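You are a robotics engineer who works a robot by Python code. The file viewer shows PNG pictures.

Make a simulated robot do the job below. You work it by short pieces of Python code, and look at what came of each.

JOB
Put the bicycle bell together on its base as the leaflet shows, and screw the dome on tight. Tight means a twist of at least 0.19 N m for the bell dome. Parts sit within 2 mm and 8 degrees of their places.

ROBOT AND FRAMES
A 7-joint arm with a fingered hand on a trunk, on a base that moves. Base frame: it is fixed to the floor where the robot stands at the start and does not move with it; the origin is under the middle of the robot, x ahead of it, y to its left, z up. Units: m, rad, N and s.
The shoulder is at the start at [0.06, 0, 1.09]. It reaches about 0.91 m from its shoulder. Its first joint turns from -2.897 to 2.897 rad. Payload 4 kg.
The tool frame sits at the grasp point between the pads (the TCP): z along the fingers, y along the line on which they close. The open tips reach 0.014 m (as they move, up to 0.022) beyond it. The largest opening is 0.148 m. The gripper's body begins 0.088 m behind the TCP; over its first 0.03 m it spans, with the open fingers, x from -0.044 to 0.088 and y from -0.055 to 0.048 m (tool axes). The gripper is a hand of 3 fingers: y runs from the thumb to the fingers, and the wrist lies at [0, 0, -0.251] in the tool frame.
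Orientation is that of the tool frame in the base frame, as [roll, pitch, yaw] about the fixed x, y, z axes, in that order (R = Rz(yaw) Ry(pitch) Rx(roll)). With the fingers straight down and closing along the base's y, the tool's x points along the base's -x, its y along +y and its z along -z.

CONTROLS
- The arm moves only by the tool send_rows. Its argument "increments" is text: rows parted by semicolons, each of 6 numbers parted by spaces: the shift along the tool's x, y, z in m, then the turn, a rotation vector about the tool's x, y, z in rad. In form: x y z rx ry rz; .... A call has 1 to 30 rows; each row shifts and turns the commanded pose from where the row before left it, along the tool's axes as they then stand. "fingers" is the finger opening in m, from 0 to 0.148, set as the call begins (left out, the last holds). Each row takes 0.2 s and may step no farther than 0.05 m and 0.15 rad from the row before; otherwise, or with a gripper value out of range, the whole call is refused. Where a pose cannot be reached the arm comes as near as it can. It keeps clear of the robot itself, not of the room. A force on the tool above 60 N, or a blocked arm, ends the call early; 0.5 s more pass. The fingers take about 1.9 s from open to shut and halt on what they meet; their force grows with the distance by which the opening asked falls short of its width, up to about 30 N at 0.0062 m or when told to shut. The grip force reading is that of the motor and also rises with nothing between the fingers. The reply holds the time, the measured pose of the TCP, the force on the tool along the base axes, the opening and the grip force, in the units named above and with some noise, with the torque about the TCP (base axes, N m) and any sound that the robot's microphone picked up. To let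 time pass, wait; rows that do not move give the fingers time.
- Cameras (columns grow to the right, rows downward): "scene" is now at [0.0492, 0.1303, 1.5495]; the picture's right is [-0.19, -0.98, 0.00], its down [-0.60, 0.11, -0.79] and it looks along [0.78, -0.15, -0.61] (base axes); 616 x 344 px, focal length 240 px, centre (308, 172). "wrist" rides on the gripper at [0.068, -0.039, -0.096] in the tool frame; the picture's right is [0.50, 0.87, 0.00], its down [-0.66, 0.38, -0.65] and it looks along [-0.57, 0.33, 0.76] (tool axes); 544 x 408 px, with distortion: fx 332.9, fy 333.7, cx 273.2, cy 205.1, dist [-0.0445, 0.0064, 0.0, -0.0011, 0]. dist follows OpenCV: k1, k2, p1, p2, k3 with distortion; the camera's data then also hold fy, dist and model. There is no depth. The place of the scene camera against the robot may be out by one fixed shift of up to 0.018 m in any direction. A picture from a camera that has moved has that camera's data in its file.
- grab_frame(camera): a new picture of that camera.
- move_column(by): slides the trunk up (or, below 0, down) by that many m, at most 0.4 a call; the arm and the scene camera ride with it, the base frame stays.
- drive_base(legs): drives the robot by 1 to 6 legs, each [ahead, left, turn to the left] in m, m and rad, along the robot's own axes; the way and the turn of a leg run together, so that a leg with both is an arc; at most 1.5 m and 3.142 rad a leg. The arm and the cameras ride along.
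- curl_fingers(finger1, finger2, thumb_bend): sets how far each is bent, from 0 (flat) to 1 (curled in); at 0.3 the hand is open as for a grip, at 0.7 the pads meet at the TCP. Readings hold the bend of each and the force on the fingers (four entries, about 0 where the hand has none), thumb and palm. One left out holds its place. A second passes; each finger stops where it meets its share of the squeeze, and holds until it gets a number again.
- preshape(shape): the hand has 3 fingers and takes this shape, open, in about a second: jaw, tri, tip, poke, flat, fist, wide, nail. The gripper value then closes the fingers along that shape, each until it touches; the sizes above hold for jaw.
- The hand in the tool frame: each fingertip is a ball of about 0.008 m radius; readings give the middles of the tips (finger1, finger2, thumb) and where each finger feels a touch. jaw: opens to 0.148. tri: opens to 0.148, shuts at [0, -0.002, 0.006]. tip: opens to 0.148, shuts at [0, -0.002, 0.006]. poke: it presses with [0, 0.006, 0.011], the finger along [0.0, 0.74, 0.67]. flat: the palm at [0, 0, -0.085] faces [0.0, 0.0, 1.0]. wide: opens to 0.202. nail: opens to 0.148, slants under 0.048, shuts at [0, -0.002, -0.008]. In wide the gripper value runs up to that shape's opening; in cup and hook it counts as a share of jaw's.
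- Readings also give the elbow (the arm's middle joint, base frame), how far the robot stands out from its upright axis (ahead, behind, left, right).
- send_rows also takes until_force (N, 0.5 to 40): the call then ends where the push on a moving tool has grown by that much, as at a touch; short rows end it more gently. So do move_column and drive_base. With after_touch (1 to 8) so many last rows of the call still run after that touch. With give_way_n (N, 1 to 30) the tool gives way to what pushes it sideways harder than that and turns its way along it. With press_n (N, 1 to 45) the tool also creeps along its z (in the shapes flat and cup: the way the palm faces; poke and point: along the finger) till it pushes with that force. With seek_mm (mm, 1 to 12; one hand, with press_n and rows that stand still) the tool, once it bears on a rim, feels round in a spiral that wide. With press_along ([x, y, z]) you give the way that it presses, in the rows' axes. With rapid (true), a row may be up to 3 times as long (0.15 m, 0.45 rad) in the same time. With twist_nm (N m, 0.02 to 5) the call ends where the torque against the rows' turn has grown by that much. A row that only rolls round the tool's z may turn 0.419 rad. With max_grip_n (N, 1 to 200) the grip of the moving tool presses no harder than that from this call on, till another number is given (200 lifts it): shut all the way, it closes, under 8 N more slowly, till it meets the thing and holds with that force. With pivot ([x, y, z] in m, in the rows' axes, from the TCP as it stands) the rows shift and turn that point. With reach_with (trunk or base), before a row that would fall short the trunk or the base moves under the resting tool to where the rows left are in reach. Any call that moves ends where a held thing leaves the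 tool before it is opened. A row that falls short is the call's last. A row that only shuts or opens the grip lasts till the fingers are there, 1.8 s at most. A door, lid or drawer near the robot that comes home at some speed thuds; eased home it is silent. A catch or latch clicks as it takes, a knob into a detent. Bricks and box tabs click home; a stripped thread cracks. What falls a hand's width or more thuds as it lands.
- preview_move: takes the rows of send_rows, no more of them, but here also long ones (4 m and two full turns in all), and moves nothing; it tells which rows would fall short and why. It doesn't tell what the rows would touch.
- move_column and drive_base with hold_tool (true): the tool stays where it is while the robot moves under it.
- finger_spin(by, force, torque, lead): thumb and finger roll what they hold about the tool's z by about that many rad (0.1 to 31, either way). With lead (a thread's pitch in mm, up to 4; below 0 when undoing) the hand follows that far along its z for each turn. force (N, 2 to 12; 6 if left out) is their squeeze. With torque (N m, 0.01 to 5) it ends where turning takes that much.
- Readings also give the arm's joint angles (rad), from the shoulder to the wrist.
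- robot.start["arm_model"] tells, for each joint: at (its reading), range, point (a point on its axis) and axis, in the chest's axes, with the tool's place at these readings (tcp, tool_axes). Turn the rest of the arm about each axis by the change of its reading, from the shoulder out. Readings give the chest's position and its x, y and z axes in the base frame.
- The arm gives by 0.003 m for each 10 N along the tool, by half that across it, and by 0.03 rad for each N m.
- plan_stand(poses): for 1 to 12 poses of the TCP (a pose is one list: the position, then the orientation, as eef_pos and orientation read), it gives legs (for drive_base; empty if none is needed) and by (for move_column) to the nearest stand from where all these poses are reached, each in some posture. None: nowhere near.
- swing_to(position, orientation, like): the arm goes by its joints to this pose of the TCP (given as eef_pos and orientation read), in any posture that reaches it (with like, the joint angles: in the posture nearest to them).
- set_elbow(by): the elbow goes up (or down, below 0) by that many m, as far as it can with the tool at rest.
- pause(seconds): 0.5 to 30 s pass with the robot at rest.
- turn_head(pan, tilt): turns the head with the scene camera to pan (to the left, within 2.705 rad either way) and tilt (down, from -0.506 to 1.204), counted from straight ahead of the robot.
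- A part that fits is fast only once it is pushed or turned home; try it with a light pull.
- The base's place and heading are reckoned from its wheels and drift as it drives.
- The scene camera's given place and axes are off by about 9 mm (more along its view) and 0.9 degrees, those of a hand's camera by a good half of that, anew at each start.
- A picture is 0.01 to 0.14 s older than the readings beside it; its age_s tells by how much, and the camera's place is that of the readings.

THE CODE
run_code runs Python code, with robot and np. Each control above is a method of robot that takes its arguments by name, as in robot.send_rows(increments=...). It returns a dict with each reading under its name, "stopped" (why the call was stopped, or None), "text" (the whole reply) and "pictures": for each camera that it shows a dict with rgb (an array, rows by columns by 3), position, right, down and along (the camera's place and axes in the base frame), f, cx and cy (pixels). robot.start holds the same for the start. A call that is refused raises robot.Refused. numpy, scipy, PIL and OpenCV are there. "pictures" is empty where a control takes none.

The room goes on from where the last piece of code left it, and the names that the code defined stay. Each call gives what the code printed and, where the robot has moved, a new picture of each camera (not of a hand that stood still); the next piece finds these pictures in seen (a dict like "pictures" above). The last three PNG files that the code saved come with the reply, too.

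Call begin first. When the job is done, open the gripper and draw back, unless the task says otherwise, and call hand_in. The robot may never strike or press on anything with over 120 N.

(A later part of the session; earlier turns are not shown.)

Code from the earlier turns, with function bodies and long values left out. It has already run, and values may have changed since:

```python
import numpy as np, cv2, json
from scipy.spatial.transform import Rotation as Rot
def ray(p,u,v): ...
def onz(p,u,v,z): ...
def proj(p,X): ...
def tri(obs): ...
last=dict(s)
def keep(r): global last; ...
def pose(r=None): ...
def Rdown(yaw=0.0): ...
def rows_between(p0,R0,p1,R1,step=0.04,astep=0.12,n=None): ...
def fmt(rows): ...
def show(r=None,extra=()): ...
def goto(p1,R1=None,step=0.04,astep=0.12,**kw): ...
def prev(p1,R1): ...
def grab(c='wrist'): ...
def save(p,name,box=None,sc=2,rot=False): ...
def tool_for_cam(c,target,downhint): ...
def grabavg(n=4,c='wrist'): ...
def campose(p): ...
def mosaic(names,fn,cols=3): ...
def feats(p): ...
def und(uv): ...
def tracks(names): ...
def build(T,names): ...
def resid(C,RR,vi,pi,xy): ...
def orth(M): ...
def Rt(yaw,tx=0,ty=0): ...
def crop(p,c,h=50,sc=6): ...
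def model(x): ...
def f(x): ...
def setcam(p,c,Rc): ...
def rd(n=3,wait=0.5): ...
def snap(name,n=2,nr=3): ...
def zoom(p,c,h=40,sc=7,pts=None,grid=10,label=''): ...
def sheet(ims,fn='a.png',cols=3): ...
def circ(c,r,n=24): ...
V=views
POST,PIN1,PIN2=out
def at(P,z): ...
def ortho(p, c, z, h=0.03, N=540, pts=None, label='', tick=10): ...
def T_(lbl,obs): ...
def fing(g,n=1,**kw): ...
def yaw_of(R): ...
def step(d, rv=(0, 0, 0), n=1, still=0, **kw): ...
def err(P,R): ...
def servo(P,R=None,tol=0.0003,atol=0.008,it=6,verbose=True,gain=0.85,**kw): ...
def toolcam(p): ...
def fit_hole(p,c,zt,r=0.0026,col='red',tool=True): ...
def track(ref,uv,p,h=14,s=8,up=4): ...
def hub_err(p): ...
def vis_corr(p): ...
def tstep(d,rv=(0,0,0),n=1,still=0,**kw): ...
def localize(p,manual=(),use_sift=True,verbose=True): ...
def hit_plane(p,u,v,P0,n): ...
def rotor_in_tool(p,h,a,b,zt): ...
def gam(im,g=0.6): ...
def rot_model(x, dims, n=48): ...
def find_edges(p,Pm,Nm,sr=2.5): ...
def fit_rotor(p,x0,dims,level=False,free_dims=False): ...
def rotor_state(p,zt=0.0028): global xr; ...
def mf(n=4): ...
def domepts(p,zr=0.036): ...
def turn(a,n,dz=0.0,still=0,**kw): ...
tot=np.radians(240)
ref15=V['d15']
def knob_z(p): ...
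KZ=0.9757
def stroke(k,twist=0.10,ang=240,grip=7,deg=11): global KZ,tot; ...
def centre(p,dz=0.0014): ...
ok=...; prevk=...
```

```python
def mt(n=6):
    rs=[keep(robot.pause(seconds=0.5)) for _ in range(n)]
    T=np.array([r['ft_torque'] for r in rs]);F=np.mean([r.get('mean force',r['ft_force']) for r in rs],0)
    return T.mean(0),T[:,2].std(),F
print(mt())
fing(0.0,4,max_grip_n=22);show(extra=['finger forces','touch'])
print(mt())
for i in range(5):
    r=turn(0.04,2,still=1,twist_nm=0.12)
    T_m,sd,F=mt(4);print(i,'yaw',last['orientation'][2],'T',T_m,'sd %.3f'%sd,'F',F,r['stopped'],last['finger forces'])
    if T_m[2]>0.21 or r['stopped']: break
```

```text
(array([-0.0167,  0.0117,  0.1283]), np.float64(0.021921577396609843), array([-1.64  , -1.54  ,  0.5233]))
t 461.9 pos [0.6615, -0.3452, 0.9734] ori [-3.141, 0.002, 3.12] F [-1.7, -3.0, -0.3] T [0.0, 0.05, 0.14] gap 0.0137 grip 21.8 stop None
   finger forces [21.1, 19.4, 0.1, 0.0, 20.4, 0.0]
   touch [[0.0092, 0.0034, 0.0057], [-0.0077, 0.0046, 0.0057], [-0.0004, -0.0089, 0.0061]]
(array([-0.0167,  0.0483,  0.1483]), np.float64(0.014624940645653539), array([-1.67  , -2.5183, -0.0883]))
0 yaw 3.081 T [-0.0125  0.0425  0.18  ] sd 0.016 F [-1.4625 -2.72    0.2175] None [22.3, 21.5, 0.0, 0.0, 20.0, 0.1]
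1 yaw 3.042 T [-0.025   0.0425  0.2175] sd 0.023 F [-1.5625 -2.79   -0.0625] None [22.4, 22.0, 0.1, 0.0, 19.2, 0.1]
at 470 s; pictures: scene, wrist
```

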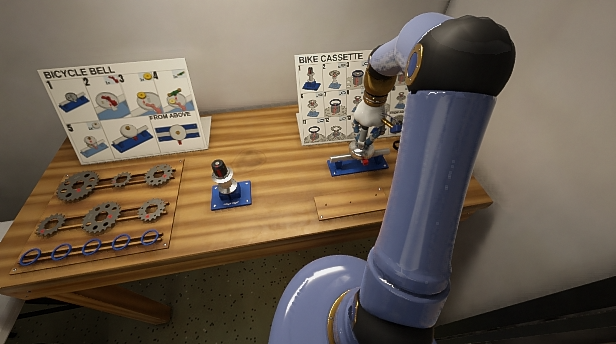

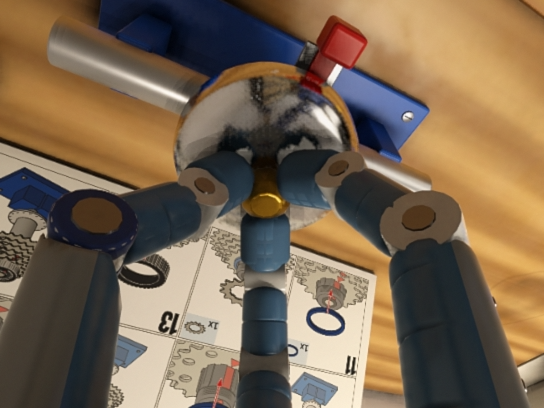

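```python
for i in range(4):
    r=turn(0.035,2,still=1,twist_nm=0.12)
    print([l for l in r['text'].split('\n') if any(w in l.lower() for w in('sound','heard','crack','click'))])
    T_m,sd,F=mt(8);print(i,'yaw',last['orientation'][2],'T',T_m,'sd %.3f'%sd,'F',F,r['stopped'],last['finger forces'])
    if T_m[2]>0.26 or r['stopped']: break
print(last['text'])
```

```text
[]
0 yaw 3.008 T [-0.0187  0.0475  0.2362] sd 0.016 F [-3.475  -2.2738  0.5563] None [24.3, 22.1, 0.0, 0.1, 18.8, 0.1]
[]
1 yaw 2.975 T [-0.005   0.0312  0.255 ] sd 0.020 F [-0.88   -2.62    0.3325] None [23.6, 22.9, 0.0, 0.0, 18.9, 0.1]
[]
2 yaw 2.943 T [-0.02    0.06    0.2638] sd 0.033 F [-3.1725 -1.7475  0.0037] None [23.7, 22.0, 0.0, 0.1, 18.2, 0.1]
time: 484.7
eef_pos: [0.6605, -0.3464, 0.9728]
orientation: [3.139, 0.001, 2.943]
ft_force: [-3.2, -0.9, 0.6]
mean force: [-3.7, -1.69, -0.17]
ft_torque: [-0.01, 0.03, 0.21]
finger_gap: 0.0135
finger_force: 22.4
shape: tip
bend: [0.67, 0.67, 0.67]
finger forces: [23.7, 22.0, 0.0, 0.1, 18.2, 0.1]
fingertips: [[0.0119, 0.0066, 0.005], [-0.0119, 0.009, 0.0058], [0.0, -0.0131, 0.0062]]
touch: [[0.0077, 0.0045, 0.0062], [-0.0076, 0.0055, 0.0053], [0.0008, -0.0082, 0.0054]]
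joint angles: [0.379, 0.51, 0.11, 1.625, -0.061, 1.009, -1.621]
elbow: [0.3758, -0.272, 1.3603]
trunk travel left (down, up): [-0.524, 0.066]
robot x, y, heading: [0.1349, -0.2052, 0.0]
stands out: [0.585, 0.335, 0.323, 0.296]
chest position: [0.1324, -0.2034, 1.0884]
chest axes: [[1.0, 0.0015, 0.0001], [-0.0015, 1.0, 0.0002], [-0.0001, -0.0002, 1.0]]
head pan, tilt: [-0.201, 0.899]
at 485 s; pictures: scene, wrist
```

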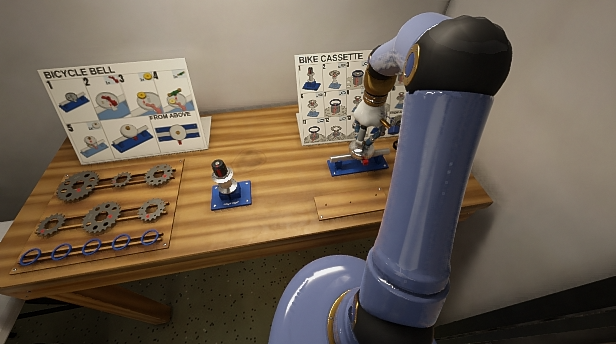

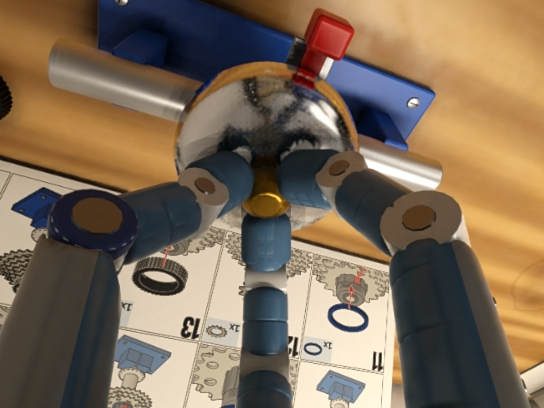

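```python
fing(0.034,4);show(extra=['finger forces'])
print(mt(8))
step([0,0,0.045],n=5,until_force=5);show()
fing(0.12,2)
goto([0.66,-0.346,1.02],Rt(-30));p1=snap('f1',nr=1);localize(p1)
goto([0.56,-0.346,1.0],Rt(-30));
goto([0.55,-0.346,0.955],Rt(-30,0,-15),step=0.02);p2=snap('f2',nr=1,n=4);localize(p2);show(extra=['joint angles'])
pts=[circ(at(POST,0.937),0.040,48),circ(at(POST,0.934),0.038,48),[at(POST,0.972)]]
sheet([zoom(p1,proj(p1,at(POST,0.945)-[0.01,0,0])[0],100,4,grid=20,pts=pts),zoom(p2,proj(p2,at(POST,0.945)-[0.02,0,0])[0],100,4,grid=20)],'b.png',cols=2)
```

```text
t 486.4 pos [0.6607, -0.3446, 0.9734] ori [3.137, 0.004, 2.933] F [0.0, 0.7, -0.2] T [0.03, 0.02, 0.0] gap 0.0345 grip 0.0 stop None
   finger forces [0.0, 0.0, 0.0, 0.1, 0.0, 0.0]
(array([-0.0088, -0.0037,  0.0112]), np.float64(0.018328597873268973), array([-0.0975, -0.1162,  0.07  ]))
t 492.7 pos [0.6605, -0.3452, 1.0197] ori [3.137, 0.005, 2.933] F [-0.3, -0.4, -0.2] T [-0.02, -0.01, 0.0] gap 0.0345 grip 0.1 stop None
loc n 777 med 0.24 manual [] dx [ 1.35 -0.19 -0.75  1.34  0.02 -1.99] sd [0.06 0.07 0.1 ]
loc n 470 med 0.25 manual [] dx [ 0.21 -0.19 -0.31 -1.53  0.69  1.19] sd [0.06 0.17 0.2 ]
t 498.6 pos [0.5515, -0.3449, 0.9567] ori [2.998, 0.222, 2.603] F [0.0, -0.2, 0.7] T [0.0, 0.0, 0.01] gap 0.1178 grip 0.1 stop None
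   joint angles [0.52, 0.147, 0.07, 2.269, 0.236, 0.504, -1.695]
at 499 s; pictures: scene, wrist, b.png
```

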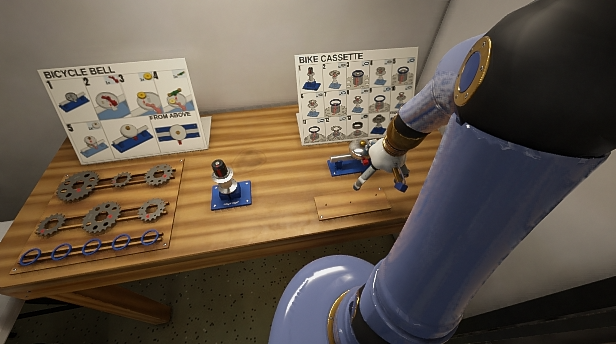

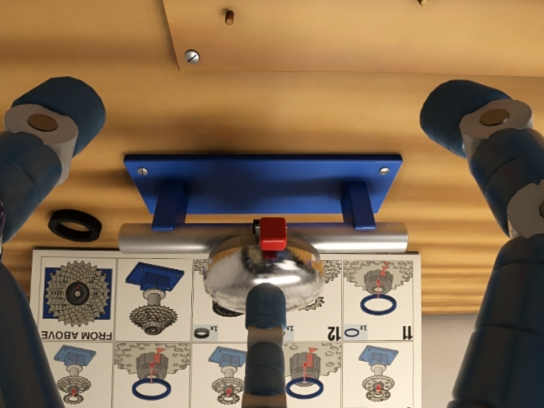

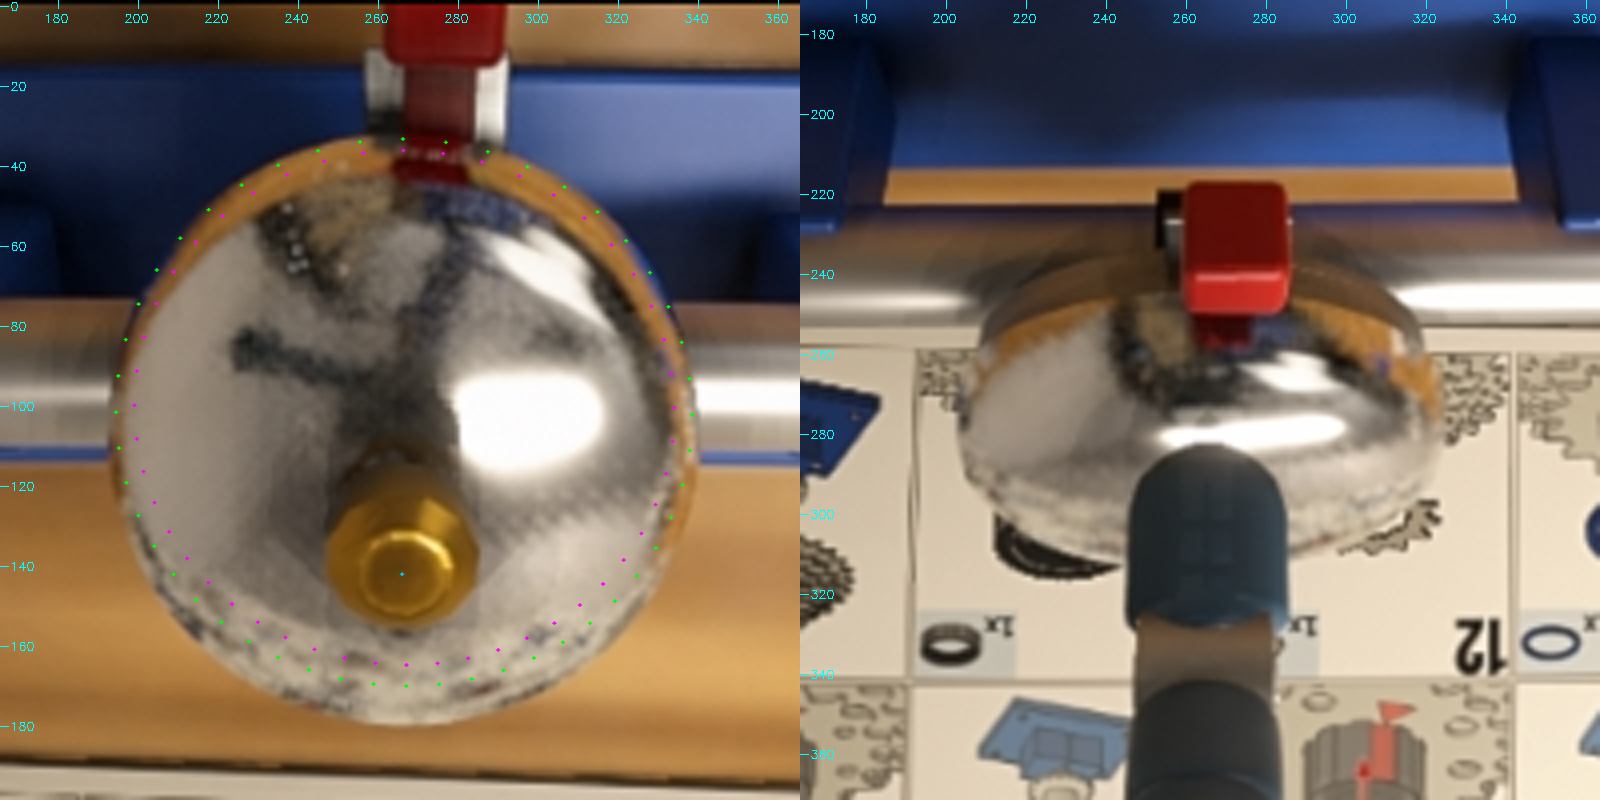

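```python
b=onz(V['f2'],272.8,245,0.9435);print('block top',b,'lever heading',np.degrees(np.arctan2(PIN1[1]-b[1],PIN1[0]-b[0])))
goto([0.52,-0.346,1.06],Rt(-30))
keep(robot.preshape(shape='jaw'))
goto([0.44,-0.42,1.2],Rt(0));show(extra=['stands out'])
sc=grab('scene');save(sc,'a.png',box=(0,40,500,290),sc=3)
```

```text
block top [ 0.6077 -0.3407  0.9435] lever heading -1.765980815497466
t 502.1 pos [0.4411, -0.4193, 1.1994] ori [-3.139, -0.003, -3.134] F [0.8, 0.0, -0.6] T [0.01, 0.01, 0.01] gap 0.1479 grip 0.1 stop None
   stands out [0.392, 0.335, 0.324, 0.308]
at 502 s; pictures: scene, wrist, a.png
```

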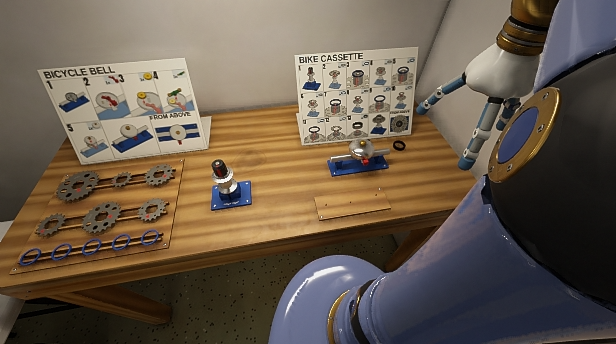

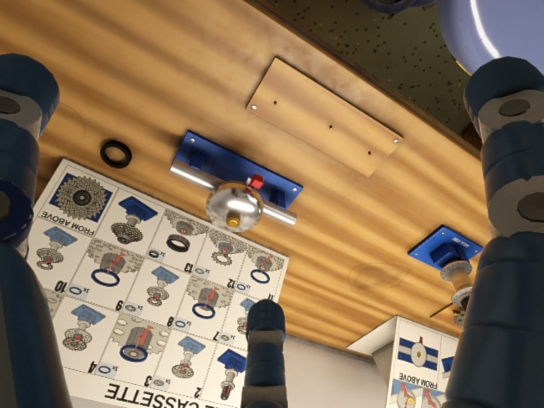

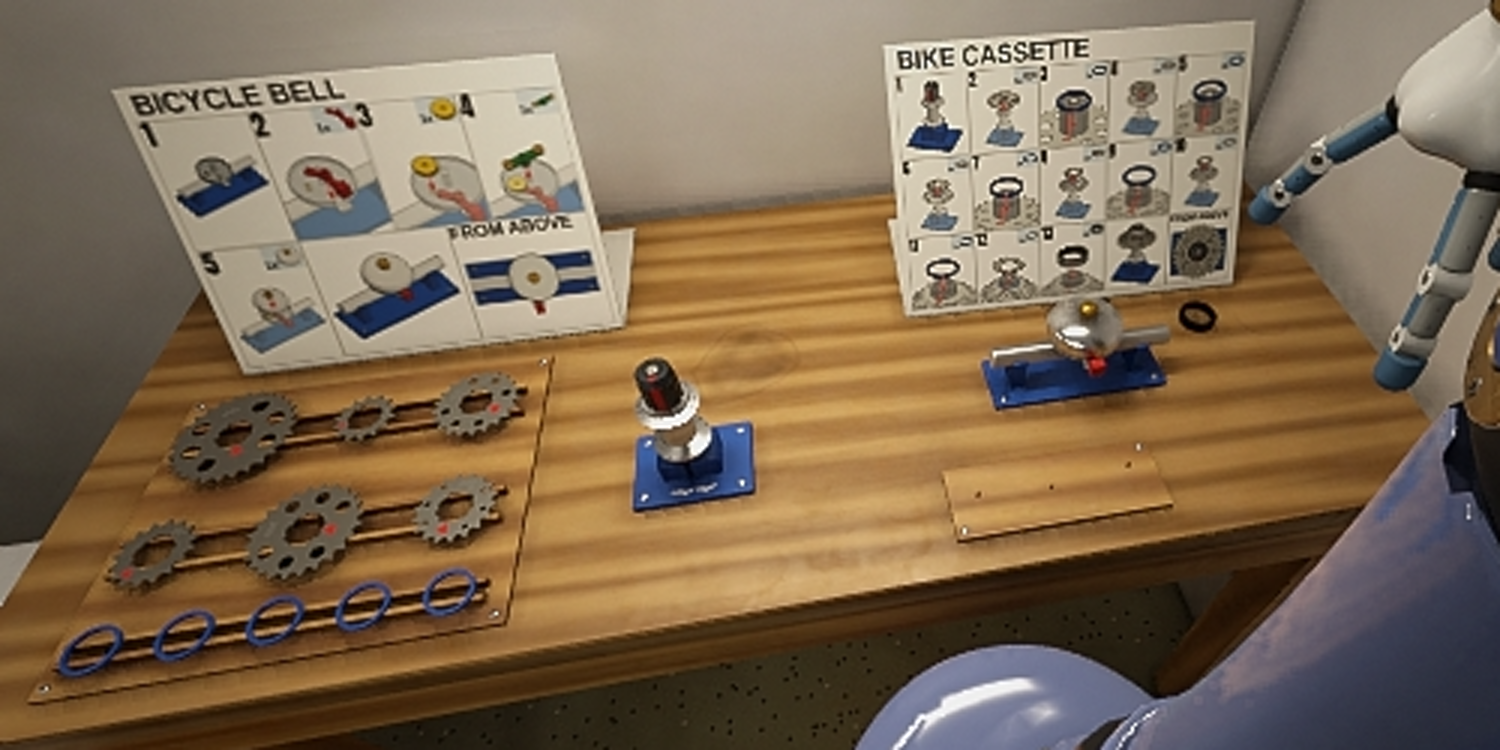

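Request:
hand_in()

```text
Handed in.
```

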